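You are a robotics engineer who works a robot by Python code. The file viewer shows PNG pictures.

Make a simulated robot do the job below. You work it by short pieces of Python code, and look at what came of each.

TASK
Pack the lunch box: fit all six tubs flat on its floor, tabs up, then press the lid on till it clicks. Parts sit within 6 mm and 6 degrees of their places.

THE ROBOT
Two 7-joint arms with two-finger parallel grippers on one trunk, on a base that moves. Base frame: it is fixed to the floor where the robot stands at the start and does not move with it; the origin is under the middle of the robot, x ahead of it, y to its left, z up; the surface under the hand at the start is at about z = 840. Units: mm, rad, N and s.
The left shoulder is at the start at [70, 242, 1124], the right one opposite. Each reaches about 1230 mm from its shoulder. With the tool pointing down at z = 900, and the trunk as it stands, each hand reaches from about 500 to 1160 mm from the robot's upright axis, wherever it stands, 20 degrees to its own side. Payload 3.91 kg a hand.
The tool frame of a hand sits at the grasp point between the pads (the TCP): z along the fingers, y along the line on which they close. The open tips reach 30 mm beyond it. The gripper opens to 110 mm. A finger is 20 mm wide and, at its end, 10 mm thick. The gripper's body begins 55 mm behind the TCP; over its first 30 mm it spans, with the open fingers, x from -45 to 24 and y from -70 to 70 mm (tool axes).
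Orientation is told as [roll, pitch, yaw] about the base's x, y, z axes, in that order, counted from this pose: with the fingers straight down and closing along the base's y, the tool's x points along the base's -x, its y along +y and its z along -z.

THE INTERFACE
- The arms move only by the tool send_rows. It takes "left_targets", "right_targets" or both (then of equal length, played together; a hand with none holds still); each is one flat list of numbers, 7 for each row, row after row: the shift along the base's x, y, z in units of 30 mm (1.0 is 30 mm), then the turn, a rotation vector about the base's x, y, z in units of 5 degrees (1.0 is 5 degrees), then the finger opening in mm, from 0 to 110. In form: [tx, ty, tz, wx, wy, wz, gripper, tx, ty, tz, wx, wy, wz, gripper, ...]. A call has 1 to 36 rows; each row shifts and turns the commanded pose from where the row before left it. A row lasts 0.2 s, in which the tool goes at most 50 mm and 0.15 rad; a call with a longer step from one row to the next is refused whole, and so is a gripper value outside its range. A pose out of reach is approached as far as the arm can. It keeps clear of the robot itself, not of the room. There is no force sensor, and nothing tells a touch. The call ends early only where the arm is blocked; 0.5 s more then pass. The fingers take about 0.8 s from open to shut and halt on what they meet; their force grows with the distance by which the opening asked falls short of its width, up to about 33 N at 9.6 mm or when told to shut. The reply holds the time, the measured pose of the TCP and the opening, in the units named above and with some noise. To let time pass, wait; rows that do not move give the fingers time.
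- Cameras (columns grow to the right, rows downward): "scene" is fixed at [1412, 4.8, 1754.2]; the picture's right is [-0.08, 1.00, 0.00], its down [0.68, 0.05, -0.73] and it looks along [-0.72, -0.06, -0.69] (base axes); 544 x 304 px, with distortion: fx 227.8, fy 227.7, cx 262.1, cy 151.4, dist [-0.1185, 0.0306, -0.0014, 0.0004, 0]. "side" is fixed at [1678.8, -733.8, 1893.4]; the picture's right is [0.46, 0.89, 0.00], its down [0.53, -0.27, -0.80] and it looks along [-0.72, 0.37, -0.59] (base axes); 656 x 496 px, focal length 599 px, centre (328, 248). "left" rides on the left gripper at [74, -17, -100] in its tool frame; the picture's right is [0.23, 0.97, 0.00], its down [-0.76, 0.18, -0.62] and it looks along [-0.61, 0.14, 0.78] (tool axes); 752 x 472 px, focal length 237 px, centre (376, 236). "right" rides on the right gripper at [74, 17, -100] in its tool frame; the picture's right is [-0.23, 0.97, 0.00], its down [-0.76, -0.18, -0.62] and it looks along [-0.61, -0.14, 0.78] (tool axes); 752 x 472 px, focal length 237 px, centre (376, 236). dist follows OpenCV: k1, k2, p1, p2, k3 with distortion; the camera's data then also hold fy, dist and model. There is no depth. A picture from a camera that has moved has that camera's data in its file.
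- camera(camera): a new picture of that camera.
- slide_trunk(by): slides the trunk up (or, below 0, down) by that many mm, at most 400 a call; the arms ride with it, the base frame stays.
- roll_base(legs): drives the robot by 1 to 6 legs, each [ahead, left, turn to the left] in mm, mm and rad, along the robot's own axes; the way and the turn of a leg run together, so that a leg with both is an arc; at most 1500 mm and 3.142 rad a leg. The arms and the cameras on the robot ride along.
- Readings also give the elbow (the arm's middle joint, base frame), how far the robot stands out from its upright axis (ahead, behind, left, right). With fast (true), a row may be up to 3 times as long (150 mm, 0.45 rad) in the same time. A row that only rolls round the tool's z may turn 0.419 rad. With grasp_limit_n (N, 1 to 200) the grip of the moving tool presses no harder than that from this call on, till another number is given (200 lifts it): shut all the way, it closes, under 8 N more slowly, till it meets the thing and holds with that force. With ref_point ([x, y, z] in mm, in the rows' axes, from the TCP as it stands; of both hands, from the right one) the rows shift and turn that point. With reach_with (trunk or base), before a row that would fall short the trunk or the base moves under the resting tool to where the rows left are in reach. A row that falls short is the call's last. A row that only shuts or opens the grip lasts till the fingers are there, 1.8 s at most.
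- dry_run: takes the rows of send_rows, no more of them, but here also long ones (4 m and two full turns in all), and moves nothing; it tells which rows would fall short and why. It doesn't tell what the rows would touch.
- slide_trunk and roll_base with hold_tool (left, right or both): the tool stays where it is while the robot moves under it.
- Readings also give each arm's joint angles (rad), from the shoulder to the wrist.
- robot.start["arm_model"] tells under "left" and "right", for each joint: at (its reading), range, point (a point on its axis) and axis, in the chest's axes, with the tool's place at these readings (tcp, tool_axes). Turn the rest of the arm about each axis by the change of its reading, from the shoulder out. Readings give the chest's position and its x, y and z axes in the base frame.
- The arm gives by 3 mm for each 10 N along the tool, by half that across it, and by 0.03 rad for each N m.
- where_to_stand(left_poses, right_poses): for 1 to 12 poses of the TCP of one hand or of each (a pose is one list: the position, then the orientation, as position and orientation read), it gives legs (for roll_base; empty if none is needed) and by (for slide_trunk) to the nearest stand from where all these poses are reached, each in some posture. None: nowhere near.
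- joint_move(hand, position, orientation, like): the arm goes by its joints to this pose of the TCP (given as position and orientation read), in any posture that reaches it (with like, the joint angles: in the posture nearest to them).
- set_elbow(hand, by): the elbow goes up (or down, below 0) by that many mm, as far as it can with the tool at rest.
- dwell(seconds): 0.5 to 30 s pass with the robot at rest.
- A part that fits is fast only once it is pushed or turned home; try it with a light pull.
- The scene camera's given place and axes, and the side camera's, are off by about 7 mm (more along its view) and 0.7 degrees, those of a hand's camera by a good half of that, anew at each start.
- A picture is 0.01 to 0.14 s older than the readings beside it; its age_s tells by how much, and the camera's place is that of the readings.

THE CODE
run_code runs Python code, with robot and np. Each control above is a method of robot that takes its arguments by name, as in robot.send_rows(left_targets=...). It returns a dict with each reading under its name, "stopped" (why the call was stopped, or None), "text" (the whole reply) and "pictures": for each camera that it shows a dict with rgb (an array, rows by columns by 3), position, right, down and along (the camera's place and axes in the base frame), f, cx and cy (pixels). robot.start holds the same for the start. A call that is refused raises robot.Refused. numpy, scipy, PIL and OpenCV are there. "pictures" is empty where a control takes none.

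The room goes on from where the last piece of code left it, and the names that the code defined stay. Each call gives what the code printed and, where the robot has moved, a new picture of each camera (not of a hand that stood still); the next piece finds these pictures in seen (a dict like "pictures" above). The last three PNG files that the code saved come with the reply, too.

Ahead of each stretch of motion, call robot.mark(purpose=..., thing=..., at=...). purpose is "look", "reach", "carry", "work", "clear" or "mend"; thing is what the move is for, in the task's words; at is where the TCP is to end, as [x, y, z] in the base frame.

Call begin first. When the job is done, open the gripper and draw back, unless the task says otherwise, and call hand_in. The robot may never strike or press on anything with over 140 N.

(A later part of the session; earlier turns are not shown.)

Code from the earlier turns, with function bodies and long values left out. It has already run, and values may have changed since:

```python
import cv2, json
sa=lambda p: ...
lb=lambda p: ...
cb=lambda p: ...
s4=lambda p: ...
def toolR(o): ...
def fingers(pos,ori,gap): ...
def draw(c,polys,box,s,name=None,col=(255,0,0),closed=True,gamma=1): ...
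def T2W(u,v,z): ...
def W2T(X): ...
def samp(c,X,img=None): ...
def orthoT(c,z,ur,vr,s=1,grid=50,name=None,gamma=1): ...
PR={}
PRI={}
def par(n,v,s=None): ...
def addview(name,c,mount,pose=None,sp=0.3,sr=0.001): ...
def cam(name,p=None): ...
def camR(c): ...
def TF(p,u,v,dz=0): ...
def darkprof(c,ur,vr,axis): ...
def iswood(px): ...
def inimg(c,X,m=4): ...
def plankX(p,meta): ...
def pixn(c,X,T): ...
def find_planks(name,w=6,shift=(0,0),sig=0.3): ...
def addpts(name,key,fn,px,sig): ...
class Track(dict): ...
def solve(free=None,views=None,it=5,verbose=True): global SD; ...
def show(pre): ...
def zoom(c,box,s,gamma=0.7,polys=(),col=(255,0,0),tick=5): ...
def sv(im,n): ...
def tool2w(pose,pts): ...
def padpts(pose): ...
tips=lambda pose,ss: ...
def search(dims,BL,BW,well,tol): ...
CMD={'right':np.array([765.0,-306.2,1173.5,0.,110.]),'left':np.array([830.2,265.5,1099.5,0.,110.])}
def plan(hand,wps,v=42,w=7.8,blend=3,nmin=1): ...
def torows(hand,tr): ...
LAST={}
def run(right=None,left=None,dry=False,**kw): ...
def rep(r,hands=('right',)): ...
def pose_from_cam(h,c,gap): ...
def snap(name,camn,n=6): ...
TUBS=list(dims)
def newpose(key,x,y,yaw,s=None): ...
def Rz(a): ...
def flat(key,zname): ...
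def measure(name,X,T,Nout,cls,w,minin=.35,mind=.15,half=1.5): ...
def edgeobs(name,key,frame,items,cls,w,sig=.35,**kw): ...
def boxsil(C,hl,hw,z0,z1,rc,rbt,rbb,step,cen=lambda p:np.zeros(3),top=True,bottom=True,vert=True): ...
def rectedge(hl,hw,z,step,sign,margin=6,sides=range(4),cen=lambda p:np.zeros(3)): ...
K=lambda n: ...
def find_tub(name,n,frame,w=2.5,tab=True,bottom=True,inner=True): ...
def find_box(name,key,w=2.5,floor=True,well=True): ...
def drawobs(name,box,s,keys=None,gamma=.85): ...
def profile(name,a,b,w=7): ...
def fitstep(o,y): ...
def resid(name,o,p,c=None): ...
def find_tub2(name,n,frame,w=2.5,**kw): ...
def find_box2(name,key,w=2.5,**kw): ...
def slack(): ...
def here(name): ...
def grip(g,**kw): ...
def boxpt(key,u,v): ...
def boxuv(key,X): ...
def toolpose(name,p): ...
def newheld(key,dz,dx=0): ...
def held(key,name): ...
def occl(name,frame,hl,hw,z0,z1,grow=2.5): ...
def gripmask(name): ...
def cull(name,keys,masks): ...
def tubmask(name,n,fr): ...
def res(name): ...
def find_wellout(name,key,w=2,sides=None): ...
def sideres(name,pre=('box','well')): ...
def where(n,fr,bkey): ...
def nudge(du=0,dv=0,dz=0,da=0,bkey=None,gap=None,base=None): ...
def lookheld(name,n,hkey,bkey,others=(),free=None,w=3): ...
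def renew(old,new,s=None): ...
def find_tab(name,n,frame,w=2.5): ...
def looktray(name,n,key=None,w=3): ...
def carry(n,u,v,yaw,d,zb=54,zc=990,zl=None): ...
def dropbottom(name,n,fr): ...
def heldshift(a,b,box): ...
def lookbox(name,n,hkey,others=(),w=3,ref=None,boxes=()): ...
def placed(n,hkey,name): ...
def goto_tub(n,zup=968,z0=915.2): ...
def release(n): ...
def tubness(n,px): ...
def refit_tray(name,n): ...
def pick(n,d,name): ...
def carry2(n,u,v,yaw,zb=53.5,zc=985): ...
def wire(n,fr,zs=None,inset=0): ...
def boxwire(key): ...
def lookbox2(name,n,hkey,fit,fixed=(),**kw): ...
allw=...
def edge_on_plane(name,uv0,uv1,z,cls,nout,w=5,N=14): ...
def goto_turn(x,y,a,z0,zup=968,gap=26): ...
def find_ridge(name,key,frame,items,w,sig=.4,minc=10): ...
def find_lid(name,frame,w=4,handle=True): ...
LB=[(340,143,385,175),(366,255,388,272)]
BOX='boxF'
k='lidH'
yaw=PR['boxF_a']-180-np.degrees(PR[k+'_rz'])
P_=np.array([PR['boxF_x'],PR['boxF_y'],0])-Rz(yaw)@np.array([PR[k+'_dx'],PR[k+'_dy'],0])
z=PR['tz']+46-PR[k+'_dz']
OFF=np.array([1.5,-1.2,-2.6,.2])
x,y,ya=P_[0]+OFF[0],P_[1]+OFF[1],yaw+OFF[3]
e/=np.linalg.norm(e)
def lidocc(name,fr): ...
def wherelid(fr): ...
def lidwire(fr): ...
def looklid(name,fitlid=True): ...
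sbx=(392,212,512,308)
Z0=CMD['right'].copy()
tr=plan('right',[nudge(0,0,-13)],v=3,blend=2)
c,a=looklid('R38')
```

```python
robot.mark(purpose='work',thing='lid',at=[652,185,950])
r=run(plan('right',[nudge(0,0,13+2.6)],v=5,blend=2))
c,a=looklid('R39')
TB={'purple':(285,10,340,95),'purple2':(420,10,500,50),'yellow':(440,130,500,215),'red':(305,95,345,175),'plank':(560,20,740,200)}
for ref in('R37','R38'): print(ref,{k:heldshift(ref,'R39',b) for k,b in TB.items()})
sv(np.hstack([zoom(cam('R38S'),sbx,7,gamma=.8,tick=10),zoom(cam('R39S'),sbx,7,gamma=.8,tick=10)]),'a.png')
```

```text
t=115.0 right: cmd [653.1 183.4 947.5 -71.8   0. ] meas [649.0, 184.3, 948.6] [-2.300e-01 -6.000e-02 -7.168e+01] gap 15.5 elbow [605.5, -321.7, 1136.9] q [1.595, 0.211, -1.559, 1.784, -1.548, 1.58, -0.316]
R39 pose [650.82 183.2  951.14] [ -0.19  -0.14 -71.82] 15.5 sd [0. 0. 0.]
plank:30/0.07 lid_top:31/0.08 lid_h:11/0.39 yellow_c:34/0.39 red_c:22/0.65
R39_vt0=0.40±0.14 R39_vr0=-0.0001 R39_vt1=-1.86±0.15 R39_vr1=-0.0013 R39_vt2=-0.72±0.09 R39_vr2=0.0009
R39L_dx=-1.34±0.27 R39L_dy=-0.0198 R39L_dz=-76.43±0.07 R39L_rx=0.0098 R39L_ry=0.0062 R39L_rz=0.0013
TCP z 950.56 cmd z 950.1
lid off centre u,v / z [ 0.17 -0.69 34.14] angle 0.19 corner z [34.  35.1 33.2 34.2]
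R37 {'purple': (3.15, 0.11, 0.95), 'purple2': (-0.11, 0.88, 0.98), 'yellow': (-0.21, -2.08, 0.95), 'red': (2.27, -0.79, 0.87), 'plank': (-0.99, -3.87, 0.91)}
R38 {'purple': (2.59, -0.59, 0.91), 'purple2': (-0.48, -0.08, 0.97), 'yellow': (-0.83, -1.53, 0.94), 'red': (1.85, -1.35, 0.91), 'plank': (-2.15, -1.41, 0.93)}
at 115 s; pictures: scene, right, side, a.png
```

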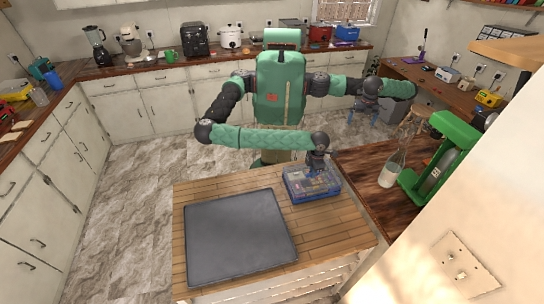

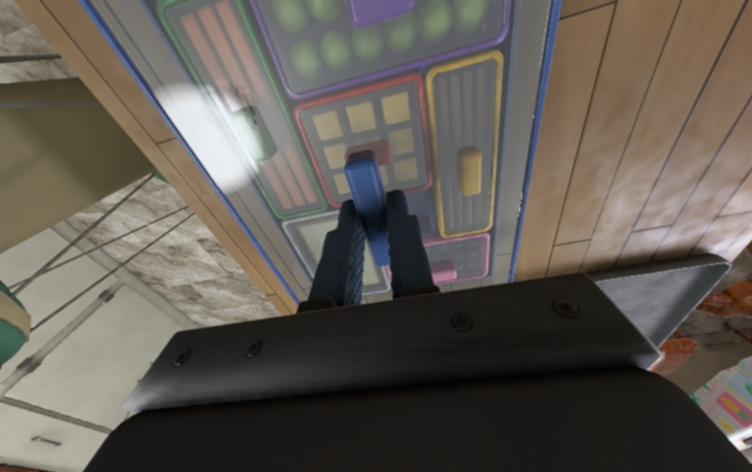

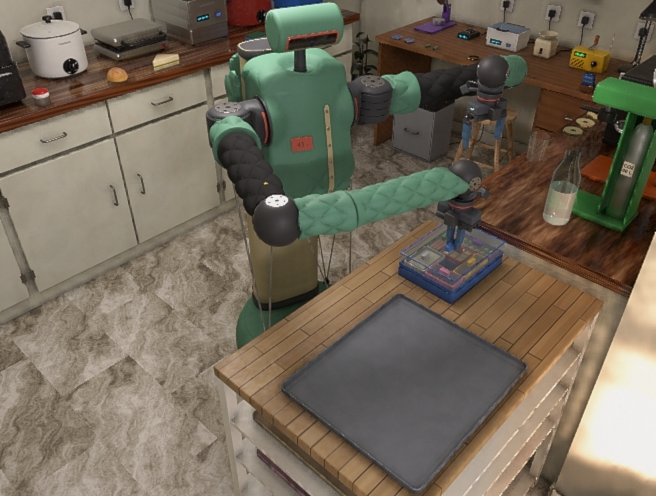

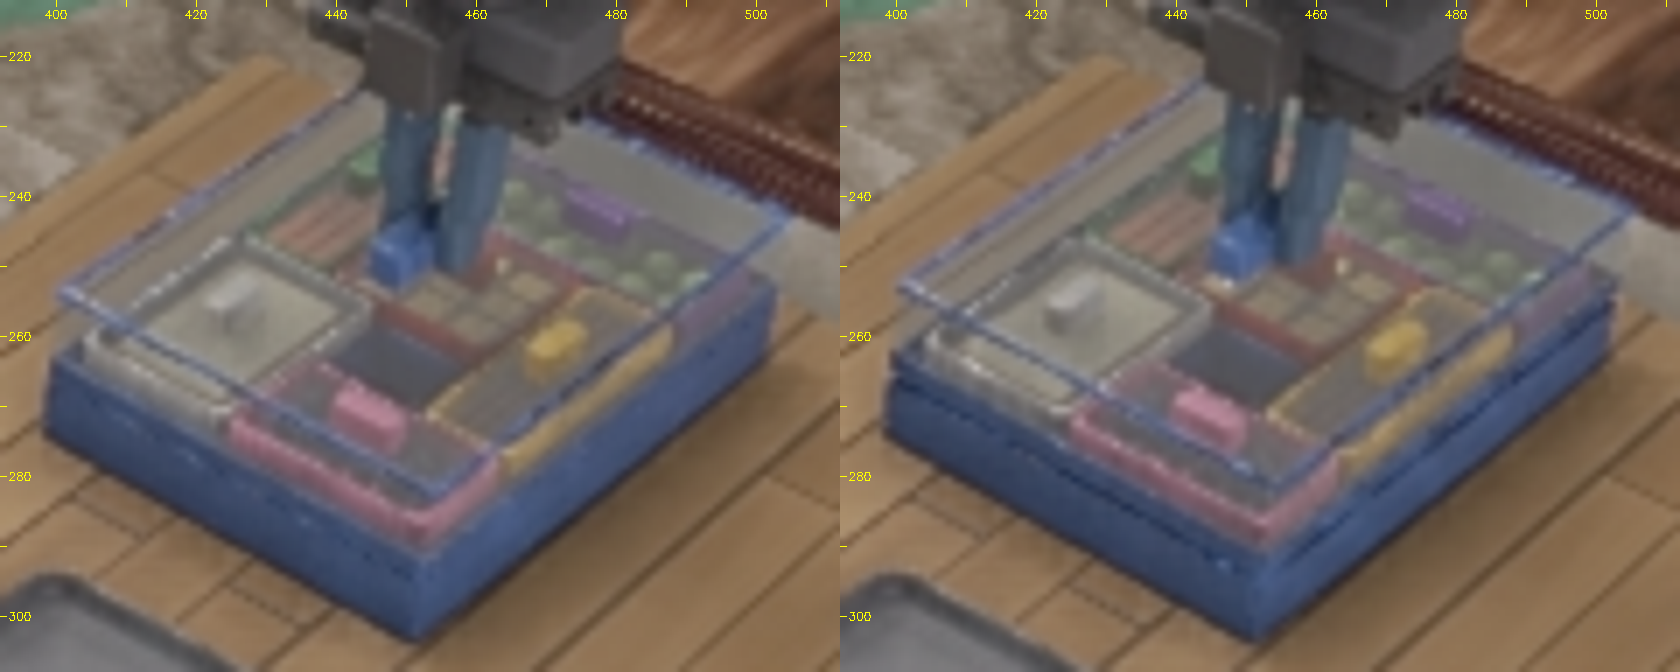

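```python
robot.mark(purpose='work',thing='lid',at=[652,185,944])
q=Z0.copy(); q=nudge(0,.3,-20,-.15,base=q)
q1=q.copy(); q1[2]=Z0[2]
tr=plan('right',[(*q1,2.6),(*q,4)],blend=2); r=run(np.vstack([tr,tr[-1:],tr[-1:]]))
c,a=looklid('R40')
for ref in('R37','R38'): print(ref,{k:heldshift(ref,'R40',b) for k,b in TB.items()})
sv(np.hstack([zoom(cam('R38S'),sbx,7,gamma=.8,tick=10),zoom(cam('R40S'),sbx,7,gamma=.8,tick=10)]),'a.png')
print(r['text'])
```

```text
t=117.1 right: cmd [653.3 183.5 924.9 -72.    0. ] meas [649.8, 185.1, 946.7] [  0.     0.   -71.79] gap 15.5 elbow [607.5, -317.4, 1135.3] q [1.588, 0.208, -1.564, 1.775, -1.555, 1.576, -0.323]
R40 pose [651.5  184.37 947.9 ] [-5.000e-02 -1.500e-01 -7.186e+01] 15.5 sd [0. 0. 0.]
plank:30/0.04 lid_top:31/0.08 lid_h:11/0.37 yellow_c:33/0.62 red_c:22/0.69
R40_vt0=-0.28±0.14 R40_vr0=-0.0003 R40_vt1=-1.13±0.15 R40_vr1=-0.0003 R40_vt2=-0.0385 R40_vr2=0.0015
R40L_dx=-1.31±0.25 R40L_dy=-0.20±0.04 R40L_dz=-76.36±0.07 R40L_rx=0.0064 R40L_ry=0.0052 R40L_rz=0.0020
TCP z 947.26 cmd z 927.5
lid off centre u,v / z [ 0.13 -0.35 30.91] angle 0.2 corner z [30.6 31.7 30.1 31.2]
R37 {'purple': (1.05, 0.97, 0.98), 'purple2': (1.07, 0.95, 0.98), 'yellow': (0.92, 0.54, 0.95), 'red': (0.84, 1.01, 0.96), 'plank': (0.21, -0.51, 0.97)}
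R38 {'purple': (0.45, 0.17, 0.96), 'purple2': (0.63, -0.01, 0.98), 'yellow': (0.29, 1.01, 0.94), 'red': (0.25, 0.11, 0.98), 'plank': (-0.14, -0.28, 0.99)}
time_s: 117.1
left_position: [428.8, 428.7, 1111.0]
left_orientation: [-0.001, 0.002, 0.001]
left_finger_gap: 110.0
left_joint angles: [1.443, 1.553, -0.97, 2.428, -1.208, 1.874, -2.213]
left_elbow: [110.9, 784.0, 1142.3]
right_position: [649.8, 185.1, 946.7]
right_orientation: [0.0, 0.0, -1.253]
right_finger_gap: 15.5
right_joint angles: [1.588, 0.208, -1.564, 1.775, -1.555, 1.576, -0.323]
right_elbow: [607.5, -317.4, 1135.3]
right joints allow a turn about the tool's z of: [3.316, -2.618]
trunk travel left (down, up): [-570.0, 370.0]
robot x, y, heading: [-4.2, 0.3, 0.002]
stands out: [711.0, 270.0, 871.0, 376.0]
chest position: [5.5, 2.0, 1124.6]
chest axes: [[1.0, -0.0001, -0.004], [0.0001, 1.0, -0.0031], [0.004, 0.0031, 1.0]]
at 117 s; pictures: scene, right, side, a.png
```

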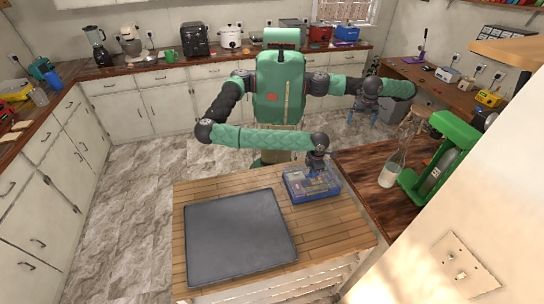

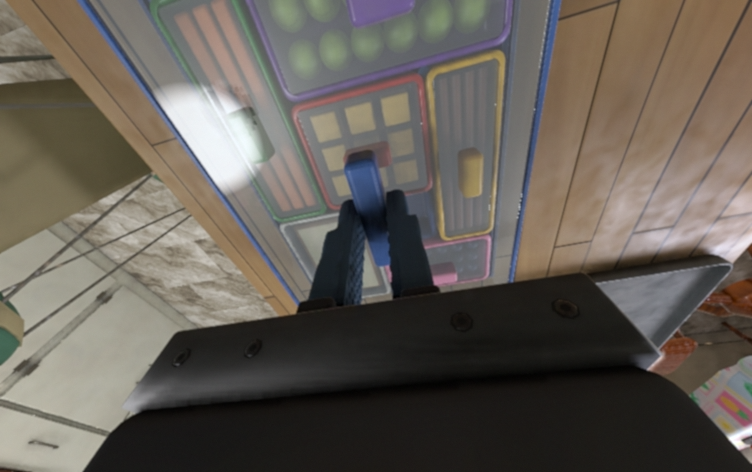

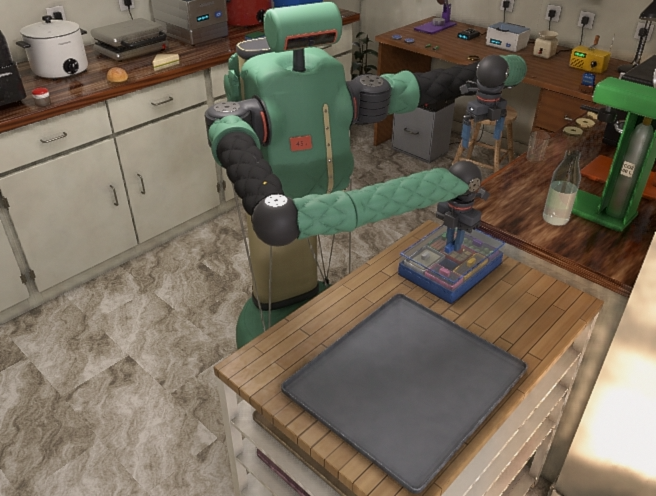

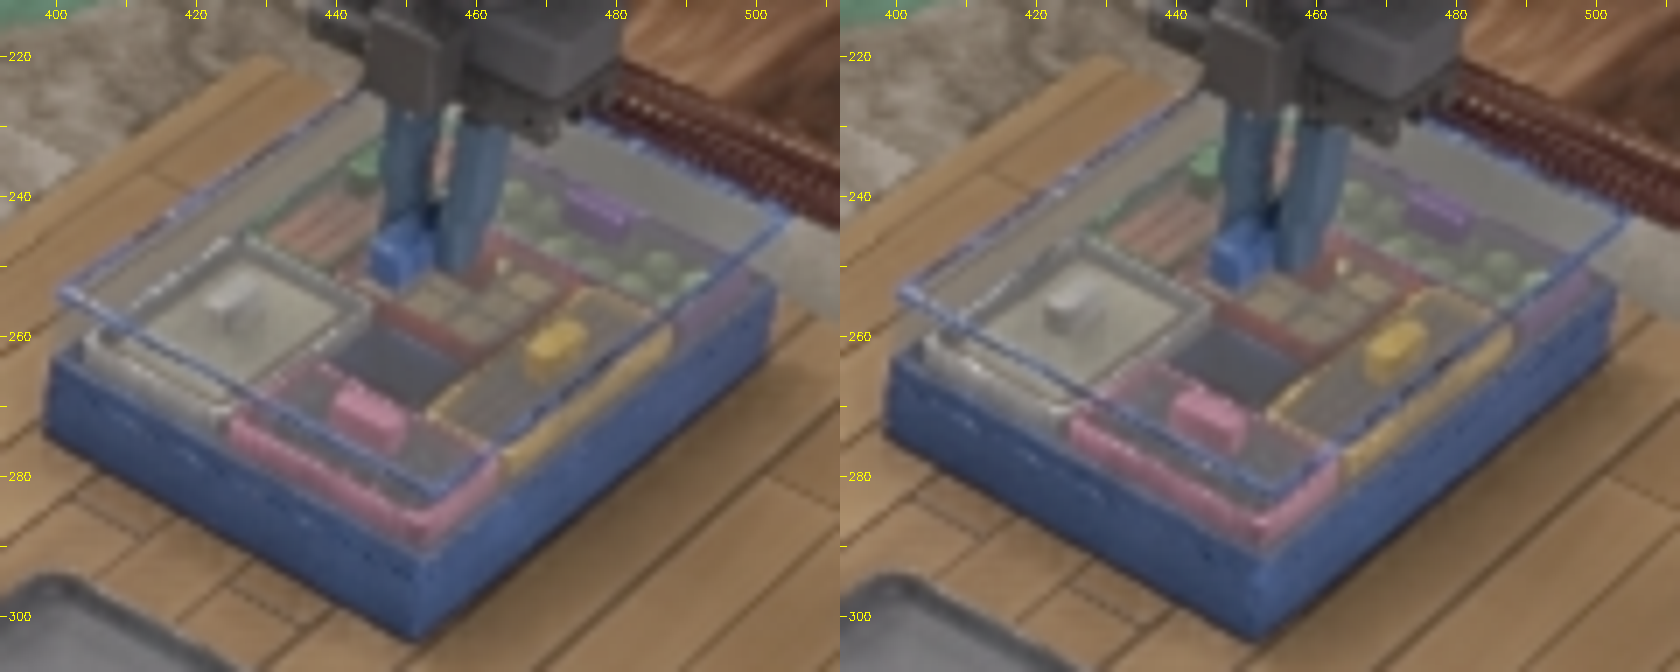

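```python
robot.mark(purpose='work',thing='lid',at=[652,185,948])
q=CMD['right'].copy(); q1=q.copy(); q1[2]=945.5+OFF[2]; q[2]=948.2+OFF[2]
r=run(plan('right',[(*q1,6),(*q,1.4)],blend=2))
c,a=looklid('R41')
for ref in('R37','R40'): print(ref,{k:heldshift(ref,'R41',b) for k,b in TB.items()})
sv(np.hstack([zoom(cam('R40S'),sbx,7,gamma=.8,tick=10),zoom(cam('R41S'),sbx,7,gamma=.8,tick=10)]),'a.png')
```

```text
t=118.7 right: cmd [653.3 183.5 945.6 -72.    0. ] meas [650.8, 184.6, 947.6] [-1.700e-01  6.000e-02 -7.191e+01] gap 15.5 elbow [604.5, -317.4, 1137.0] q [1.593, 0.211, -1.56, 1.784, -1.55, 1.578, -0.314]
R41 pose [651.19 183.64 950.75] [ -0.26  -0.21 -71.93] 15.5 sd [0. 0. 0.]
plank:30/0.07 lid_top:31/0.11 lid_h:11/0.41 yellow_c:33/0.62 red_c:21/0.73
R41_vt0=-0.0831 R41_vr0=0.0008 R41_vt1=-2.22±0.15 R41_vr1=-0.0005 R41_vt2=0.63±0.09 R41_vr2=0.0018
R41L_dx=-1.33±0.28 R41L_dy=-0.0700 R41L_dz=-76.25±0.07 R41L_rx=0.0084 R41L_ry=0.0044 R41L_rz=0.0021
TCP z 948.81 cmd z 948.2
lid off centre u,v / z [ 0.05 -0.72 32.57] angle 0.11 corner z [32.3 33.2 32.  32.8]
R37 {'purple': (2.21, 0.49, 0.93), 'purple2': (1.43, 0.37, 0.96), 'yellow': (0.92, -0.8, 0.96), 'red': (1.83, 0.15, 0.91), 'plank': (0.03, -0.96, 0.98)}
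R40 {'purple': (1.29, -0.49, 0.93), 'purple2': (0.38, -0.58, 0.96), 'yellow': (-0.05, -1.1, 0.97), 'red': (0.97, -0.83, 0.96), 'plank': (-0.18, -0.44, 0.98)}
at 119 s; pictures: scene, side, a.png
```

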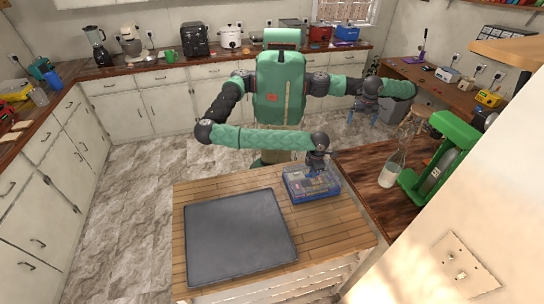

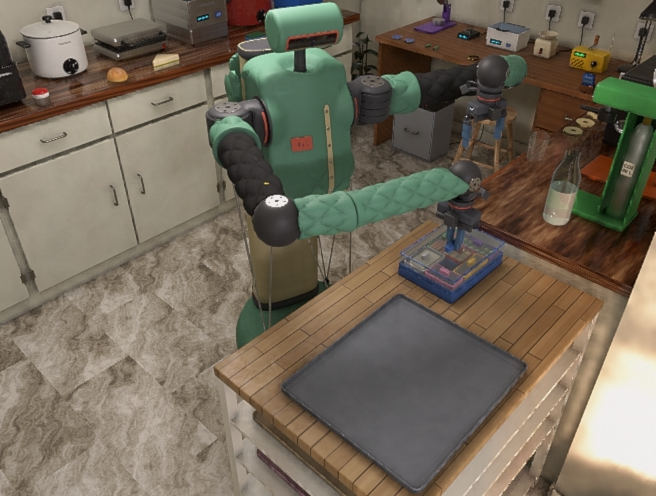

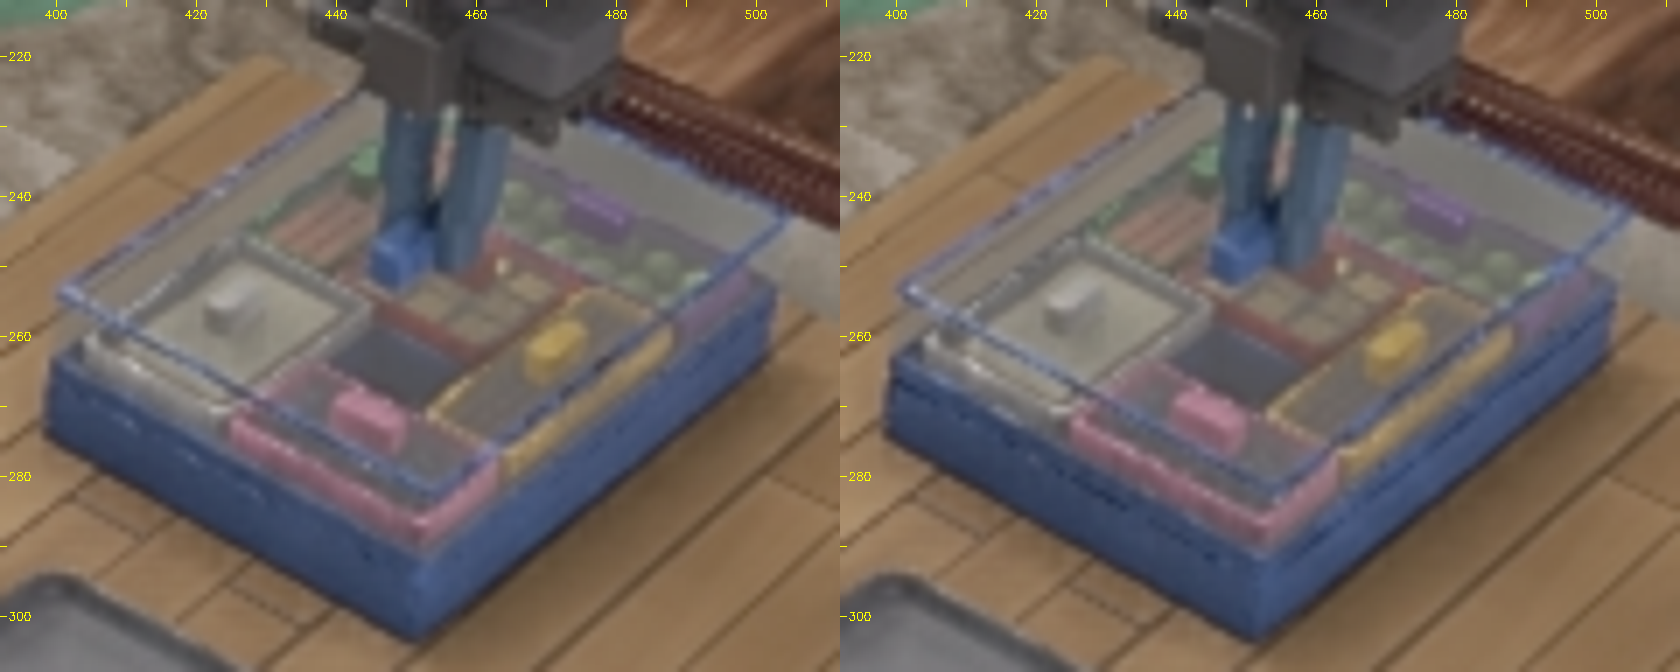

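```python
print({k:LAST[k] for k in('chest position','chest axes')})
robot.mark(purpose='mend',thing='lid',at=[652,185,949])
r=run(np.array([CMD['right']]*3),grasp_limit_n=2)
c,a=looklid('R42')
print({k:heldshift('R41','R42',b) for k,b in TB.items()},[heldshift('R41','R42',b) for b in LB])
```

```text
{'chest position': [8.8, 4.6, 1125.3], 'chest axes': [[1.0, 0.0, -0.0076], [0.0, 1.0, -0.0044], [0.0076, 0.0044, 1.0]]}
t=119.6 right: cmd [653.3 183.5 945.6 -72.    0. ] meas [651.3, 186.0, 947.6] [-3.400e-01 -6.000e-02 -7.191e+01] gap 15.8 elbow [607.5, -315.6, 1135.8] q [1.593, 0.209, -1.56, 1.78, -1.548, 1.581, -0.316]
R42 pose [650.57 185.41 949.93] [ -0.4   -0.24 -71.93] 15.8 sd [0. 0. 0.]
plank:30/0.05 lid_top:31/0.12 lid_h:11/0.37 yellow_c:34/0.58 red_c:25/0.55
R42_vt0=0.48±0.14 R42_vr0=-0.0005 R42_vt1=-0.60±0.15 R42_vr1=0.0003 R42_vt2=0.0003 R42_vr2=0.0016
R42L_dx=-1.31±0.26 R42L_dy=-0.0996 R42L_dz=-76.37±0.07 R42L_rx=0.0085 R42L_ry=0.0055 R42L_rz=0.0022
TCP z 949.59 cmd z 948.2
lid off centre u,v / z [ 0.64 -0.53 33.22] angle 0.15 corner z [33.1 33.5 32.9 33.4]
{'purple': (0.22, 1.0, 0.97), 'purple2': (-0.26, 1.19, 0.96), 'yellow': (-0.97, 0.52, 0.97), 'red': (0.08, 0.54, 0.97), 'plank': (-1.03, 0.85, 1.0)} [(-0.07, 0.13, 0.99), (-0.07, 0.15, 0.99)]
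at 120 s; pictures: scene, side
```

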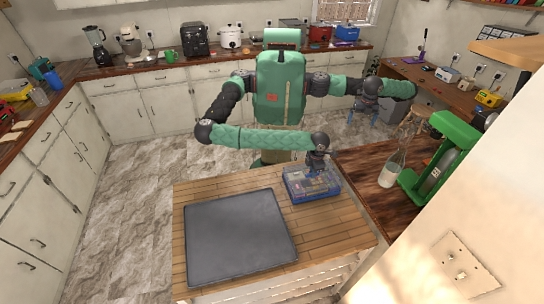

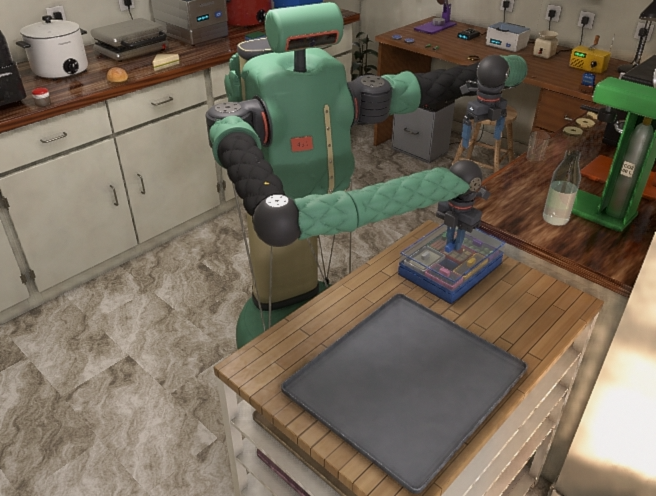

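```python
robot.mark(purpose='work',thing='lid',at=[652,185,944])
q=nudge(-.3,.4,0,-.1); q1=q.copy(); q1[2]=946+OFF[2]; q[2]=923.5+OFF[2]
tr=plan('right',[(*q1,1.5),(*q,4)],blend=2); r=run(np.vstack([tr]+[tr[-1:]]*4))
print({k:LAST[k] for k in('chest position','chest axes')})
c,a=looklid('R43')
print({k:heldshift('R40','R43',b) for k,b in TB.items()},[heldshift('R40','R43',b) for b in LB])
sv(np.hstack([zoom(cam('R40S'),sbx,7,gamma=.8,tick=10),zoom(cam('R43S'),sbx,7,gamma=.8,tick=10)]),'a.png')
```

```text
t=122.3 right: cmd [653.8 183.4 920.9 -72.1   0. ] meas [650.7, 184.5, 943.8] [-6.000e-02 -6.000e-02 -7.191e+01] gap 15.9 elbow [608.0, -317.1, 1135.9] q [1.585, 0.208, -1.566, 1.773, -1.559, 1.574, -0.321]
{'chest position': [4.0, 2.8, 1124.9], 'chest axes': [[1.0, 0.0, -0.0035], [0.0, 1.0, -0.0028], [0.0035, 0.0028, 1.0]]}
R43 pose [652.   184.47 946.11] [ -0.    -0.09 -72.04] 15.9 sd [0. 0. 0.]
plank:30/0.05 lid_top:31/0.11 lid_h:11/0.32 yellow_c:31/0.58 red_c:23/0.69
R43_vt0=-0.65±0.14 R43_vr0=-0.0007 R43_vt1=-1.24±0.15 R43_vr1=0.0005 R43_vt2=0.30±0.08 R43_vr2=0.0012
R43L_dx=-1.26±0.25 R43L_dy=-0.32±0.04 R43L_dz=-74.24±0.07 R43L_rx=0.0050 R43L_ry=0.0049 R43L_rz=0.0035
TCP z 945.15 cmd z 923.5
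lid off centre u,v / z [-1.000e-02 -1.800e-01  3.092e+01] angle 0.14 corner z [30.7 31.7 30.1 31.1]
{'purple': (-1.82, 0.51, 0.93), 'purple2': (0.81, -0.79, 0.97), 'yellow': (0.88, 0.46, 0.94), 'red': (-1.24, 1.02, 0.96), 'plank': (0.84, 2.56, 0.96)} [(-0.47, 1.22, 0.95), (0.23, 2.18, 0.97)]
at 124 s; pictures: scene, right, side, a.png
```

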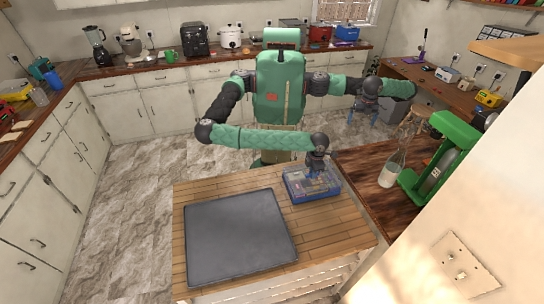

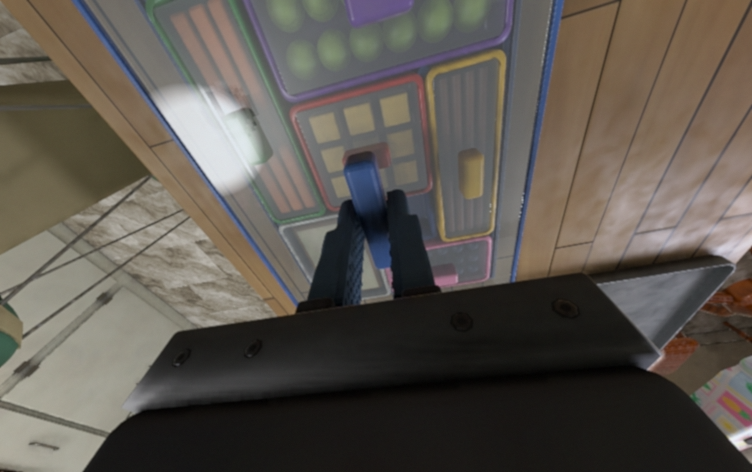

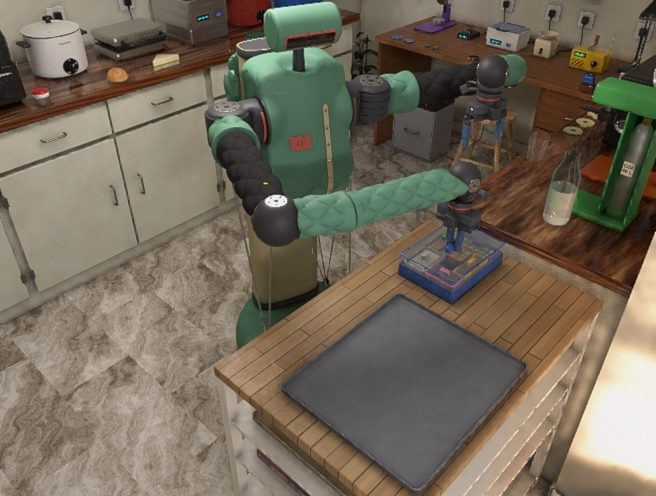

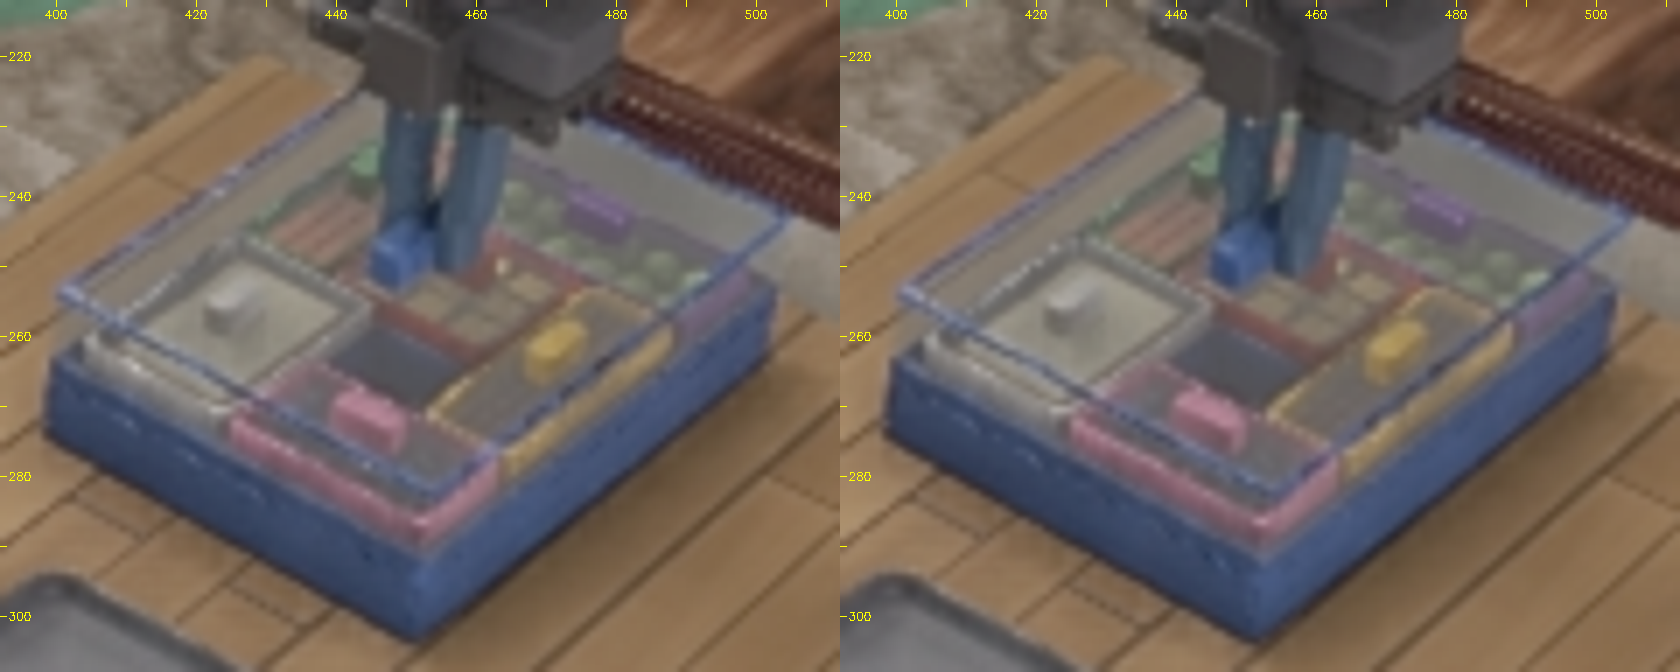

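```python
robot.mark(purpose='work',thing='lid',at=[652,185,951])
q=CMD['right'].copy(); q1=q.copy(); q1[2]=941+OFF[2]; q[2]=950.6+OFF[2]
r=run(plan('right',[(*q1,6),(*q,2)],blend=2))
PR['lidH_dz']=-77.0
c,a=looklid('R44')
print({k:heldshift('R43','R44',b) for k,b in TB.items()},[heldshift('R43','R44',b) for b in LB])
sv(np.hstack([zoom(cam('R43S'),sbx,7,gamma=.8,tick=10),zoom(cam('R44S'),sbx,7,gamma=.8,tick=10)]),'a.png')
```

```text
t=126.1 right: cmd [653.8 183.4 948.  -72.1   0. ] meas [651.3, 184.9, 950.0] [-2.300e-01 -6.000e-02 -7.202e+01] gap 15.8 elbow [605.8, -319.0, 1145.4] q [1.6, 0.211, -1.566, 1.784, -1.546, 1.574, -0.311]
R44 pose [652.71 185.41 952.39] [ -0.13  -0.19 -72.22] 15.8 sd [0. 0. 0.]
plank:30/0.05 lid_top:31/0.12 lid_h:12/0.32 yellow_c:34/0.76 red_c:26/0.67
R44_vt0=-0.75±0.14 R44_vr0=0.0000 R44_vt1=-0.44±0.15 R44_vr1=0.0001 R44_vt2=0.65±0.09 R44_vr2=0.0018
R44L_dx=-1.12±0.23 R44L_dy=-0.32±0.04 R44L_dz=-74.26±0.07 R44L_rx=0.0048 R44L_ry=0.0052 R44L_rz=0.0043
TCP z 951.6 cmd z 950.6
lid off centre u,v / z [-0.29  0.33 37.35] angle -0.03 corner z [37.2 37.9 36.8 37.5]
{'purple': (1.61, -1.42, 0.84), 'purple2': (-4.38, -0.93, 0.94), 'yellow': (-3.91, -4.65, 0.85), 'red': (1.14, -2.82, 0.88), 'plank': (-6.05, -6.28, 0.64)} [(0.19, -0.58, 0.76), (0.79, -0.15, 0.88)]
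at 126 s; pictures: scene, right, side, a.png
```

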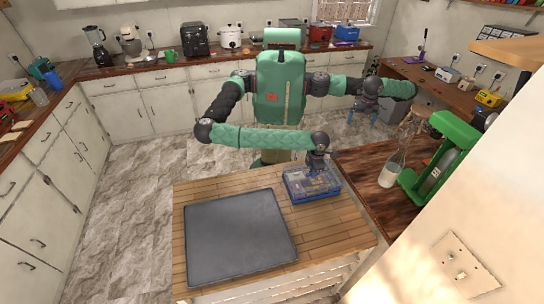

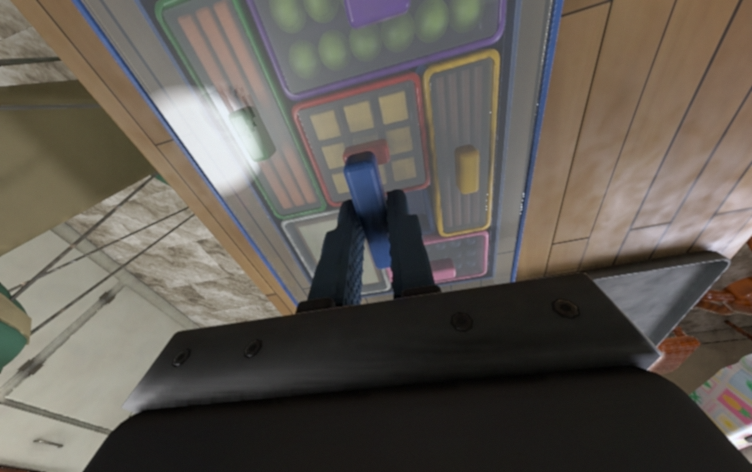

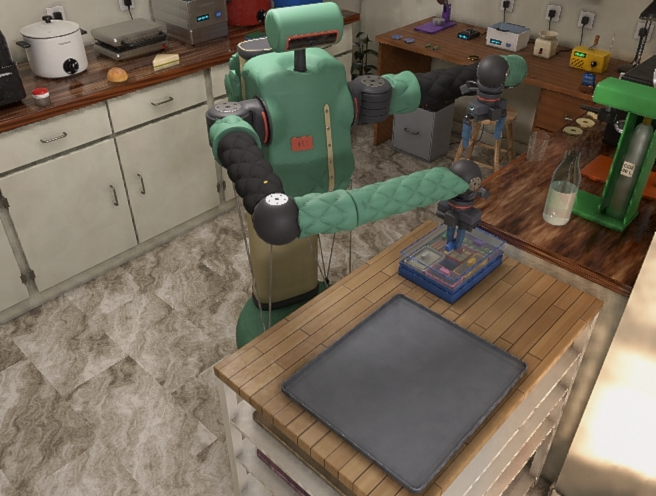

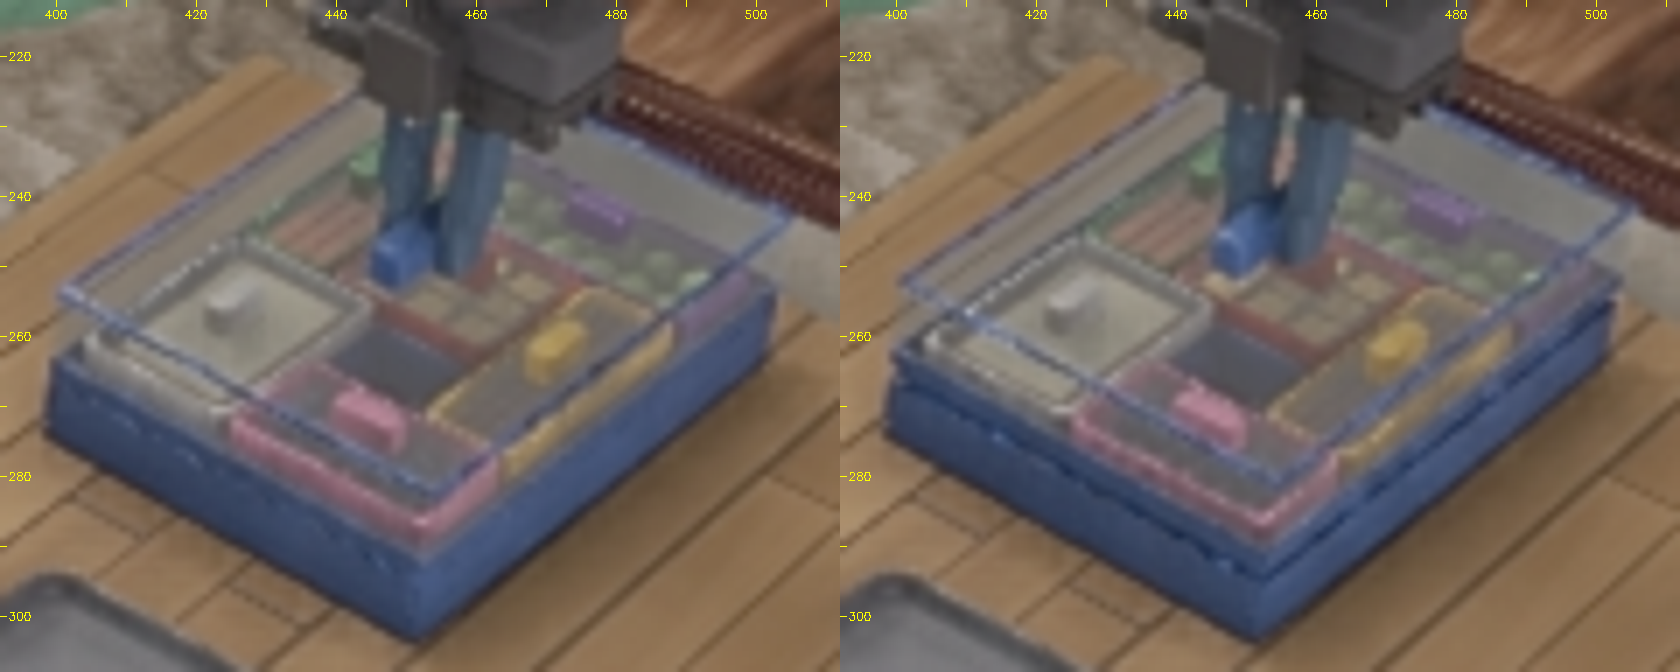

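```python
robot.mark(purpose='mend',thing='lid',at=[652,185,947])
q=nudge(.2,-.3,33.2-37.35,0)
r=run(plan('right',[q],v=2.2,blend=2))
r=grip(60,grasp_limit_n=200)
def lookfree(name,key,z0=31.0):
    """lid resting on the box, free of the hand"""
    snap(name,'right'); par(key+'_x',PR['boxF_x'],1.5); par(key+'_y',PR['boxF_y'],1.5); par(key+'_a',PR['boxF_a']-180,.7); par(key+'_z',PR['tz']+z0,3); par(key+'_rx',0,.02); par(key+'_ry',0,.02)
    fr=lambda p:(np.array([p[key+'_x'],p[key+'_y'],p[key+'_z']]),Rz(p[key+'_a'])@cv2.Rodrigues(np.array([p[key+'_rx'],p[key+'_ry'],0.]))[0])
    for w in(3.5,2.5,2):
        find_planks(name,w); cull(name,['plank'],gripmask(name)+[lidocc(name,fr)]); find_lid(name,fr,w+1)
        for m in('yellow','red'):
            edgeobs(name,m+'_c',flat(m+'1','zp'),rectedge(lambda p,m=m:p[m+'_L']/2-p['rw'],lambda p,m=m:p[m+'_W']/2-p['rw'],K('H'),6,-1),m,min(w,2.5),sig=.7,minin=.15,mind=.1)
        cull(name,['yellow*','red*'],gripmask(name)+[occl(name,fr,35,8,44,62)])
        solve(free=lambda x:x.startswith((name+'_',key+'_')),views=[name],verbose=False)
    res(name); o,R=toolpose(name,PR); print('TCP z',round(o[2],2),'cmd z',round(CMD['right'][2]-OFF[2],2)); snap(name+'S','side',6)
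    return wherelid(fr)
c,a=lookfree('R45','lf45',32)
sv(np.hstack([zoom(cam('R43S'),sbx,7,gamma=.8,tick=10),zoom(cam('R45S'),sbx,7,gamma=.8,tick=10)]),'a.png')
sv(zoom(cam('R35'),(70,235,320,335),7,gamma=.7,tick=10),'b.png')
```

```text
t=127.0 right: cmd [653.5 183.4 943.8 -72.1   0. ] meas [651.6, 184.4, 946.2] [-2.300e-01  6.000e-02 -7.202e+01] gap 15.8 elbow [604.3, -320.1, 1138.9] q [1.595, 0.211, -1.569, 1.785, -1.552, 1.569, -0.309]
t=127.8 right: cmd [653.5 183.4 943.8 -72.1  60. ] meas [651.2, 186.3, 946.0] [-2.900e-01 -6.000e-02 -7.202e+01] gap 60.0 elbow [608.2, -319.7, 1140.6] q [1.595, 0.209, -1.569, 1.782, -1.55, 1.571, -0.311]
R45 pose [652.25 184.24 946.43] [ -0.25  -0.2  -72.19] 60.0 sd [0. 0. 0.]
plank:27/0.08 lid_top:24/0.11 lid_h:29/0.40 yellow_c:19/0.49 red_c:28/0.71
TCP z 946.86 cmd z 946.45
lid off centre u,v / z [-0.86 -0.67 31.05] angle 0.08 corner z [30.6 31.9 30.2 31.5]
at 128 s; pictures: scene, right, side, a.png, b.png
```

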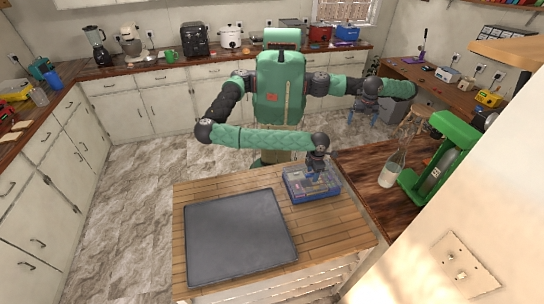

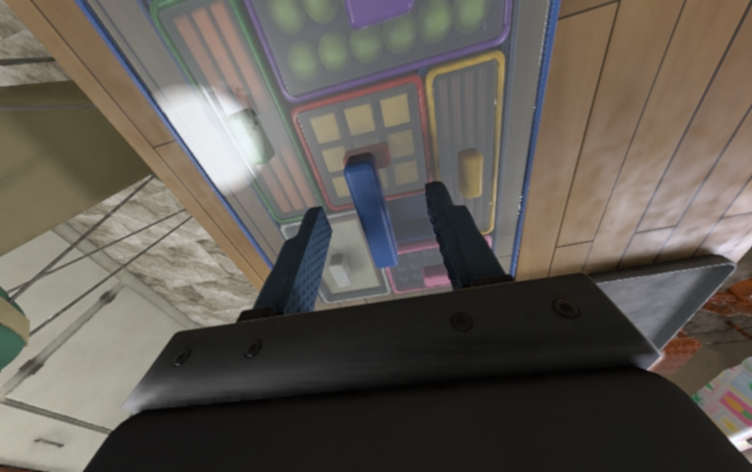

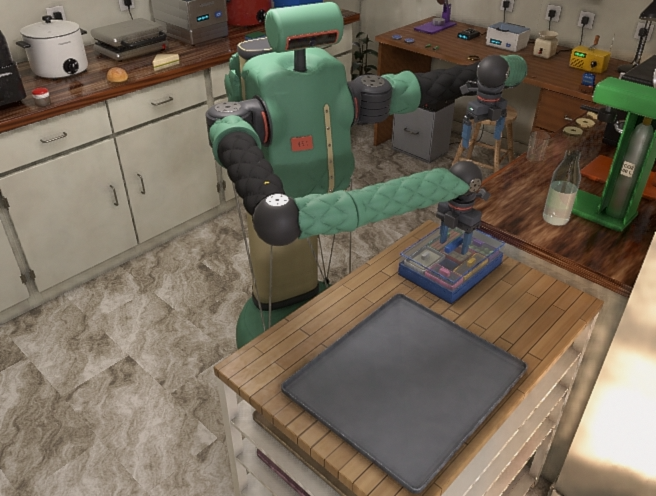

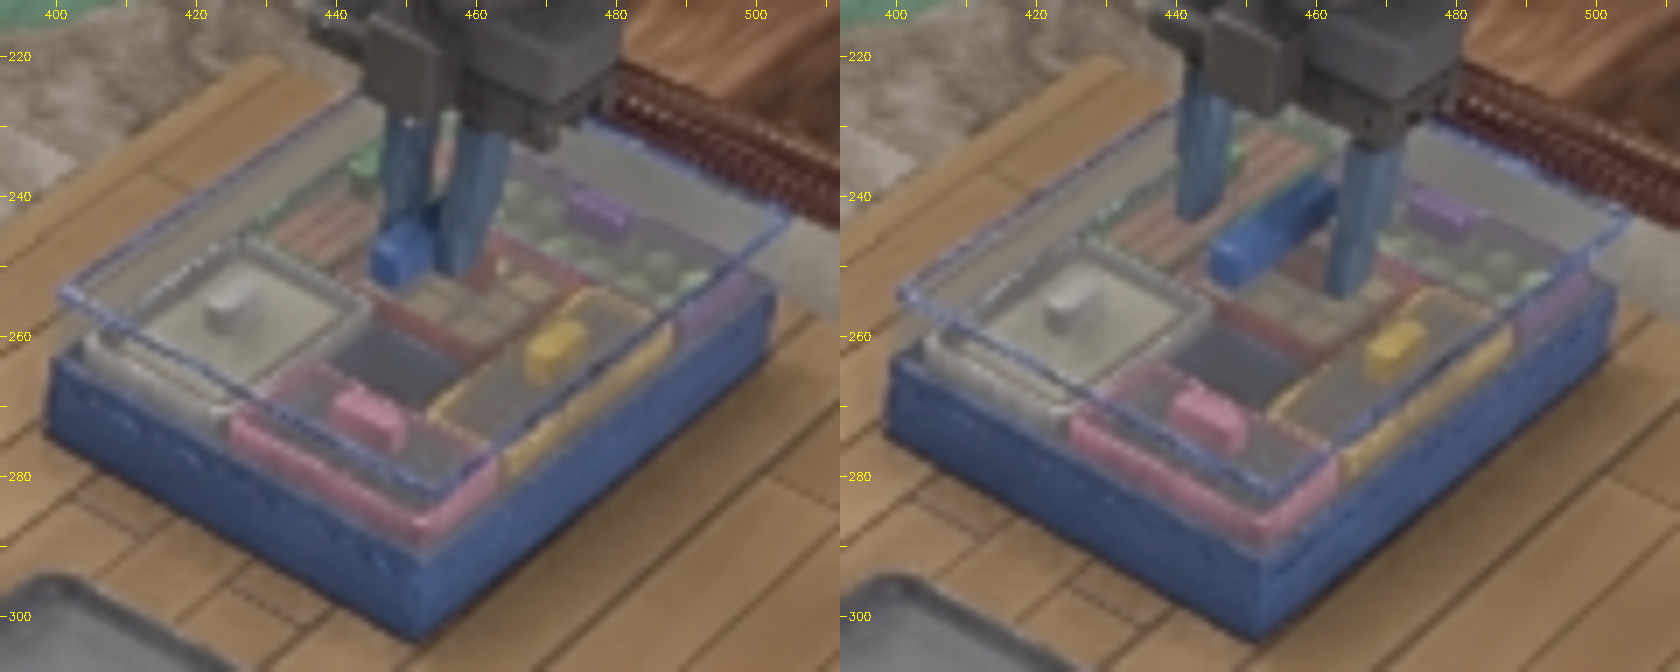

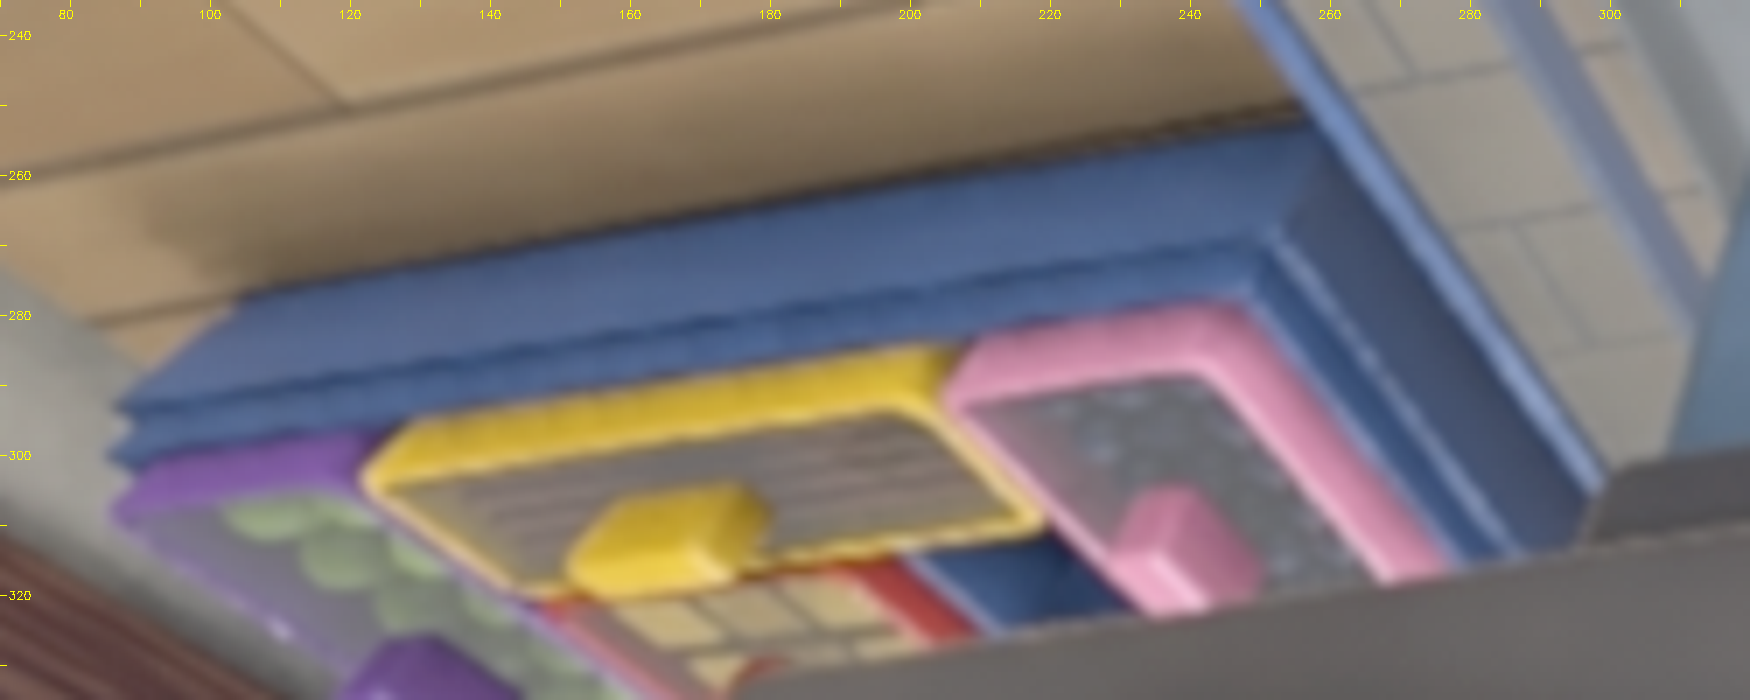

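```python
robot.mark(purpose='work',thing='lid',at=[652,185,944])
q=CMD['right'].copy(); q[2]=935.7+OFF[2]
tr=plan('right',[q],v=3,blend=2); r=run(np.vstack([tr]+[tr[-1:]]*2))
print({k:LAST[k] for k in('chest position','chest axes')})
c,a=lookfree('R46','lf46')
print({k:heldshift('R45','R46',b) for k,b in TB.items()},[heldshift('R45','R46',b) for b in LB])
sv(np.hstack([zoom(cam('R45S'),sbx,7,gamma=.8,tick=10),zoom(cam('R46S'),sbx,7,gamma=.8,tick=10)]),'a.png')
```

```text
t=129.3 right: cmd [653.5 183.4 933.1 -72.1  60. ] meas [650.8, 184.8, 943.8] [ 6.000e-02  1.100e-01 -7.208e+01] gap 59.9 elbow [605.7, -319.9, 1135.2] q [1.592, 0.209, -1.571, 1.778, -1.555, 1.566, -0.314]
{'chest position': [6.9, 5.7, 1125.9], 'chest axes': [[1.0, 0.0002, -0.0059], [-0.0002, 1.0, -0.0043], [0.0059, 0.0043, 1.0]]}
R46 pose [652.58 185.36 944.95] [ 1.000e-02  3.000e-02 -7.225e+01] 59.9 sd [0. 0. 0.]
plank:27/0.07 lid_top:24/0.11 lid_h:30/0.37 yellow_c:21/0.73 red_c:26/0.72
TCP z 945.34 cmd z 935.7
lid off centre u,v / z [-0.27 -0.21 31.09] angle 0.04 corner z [30.8 32.  30.2 31.4]
{'purple': (-1.33, 1.43, 0.92), 'purple2': (-0.28, 1.1, 0.98), 'yellow': (-0.08, 0.24, 0.97), 'red': (-1.03, 1.68, 0.97), 'plank': (-0.14, -0.19, 0.98)} [(-0.56, 1.11, 0.95), (-0.34, 1.83, 0.96)]
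at 129 s; pictures: scene, side, a.png
```

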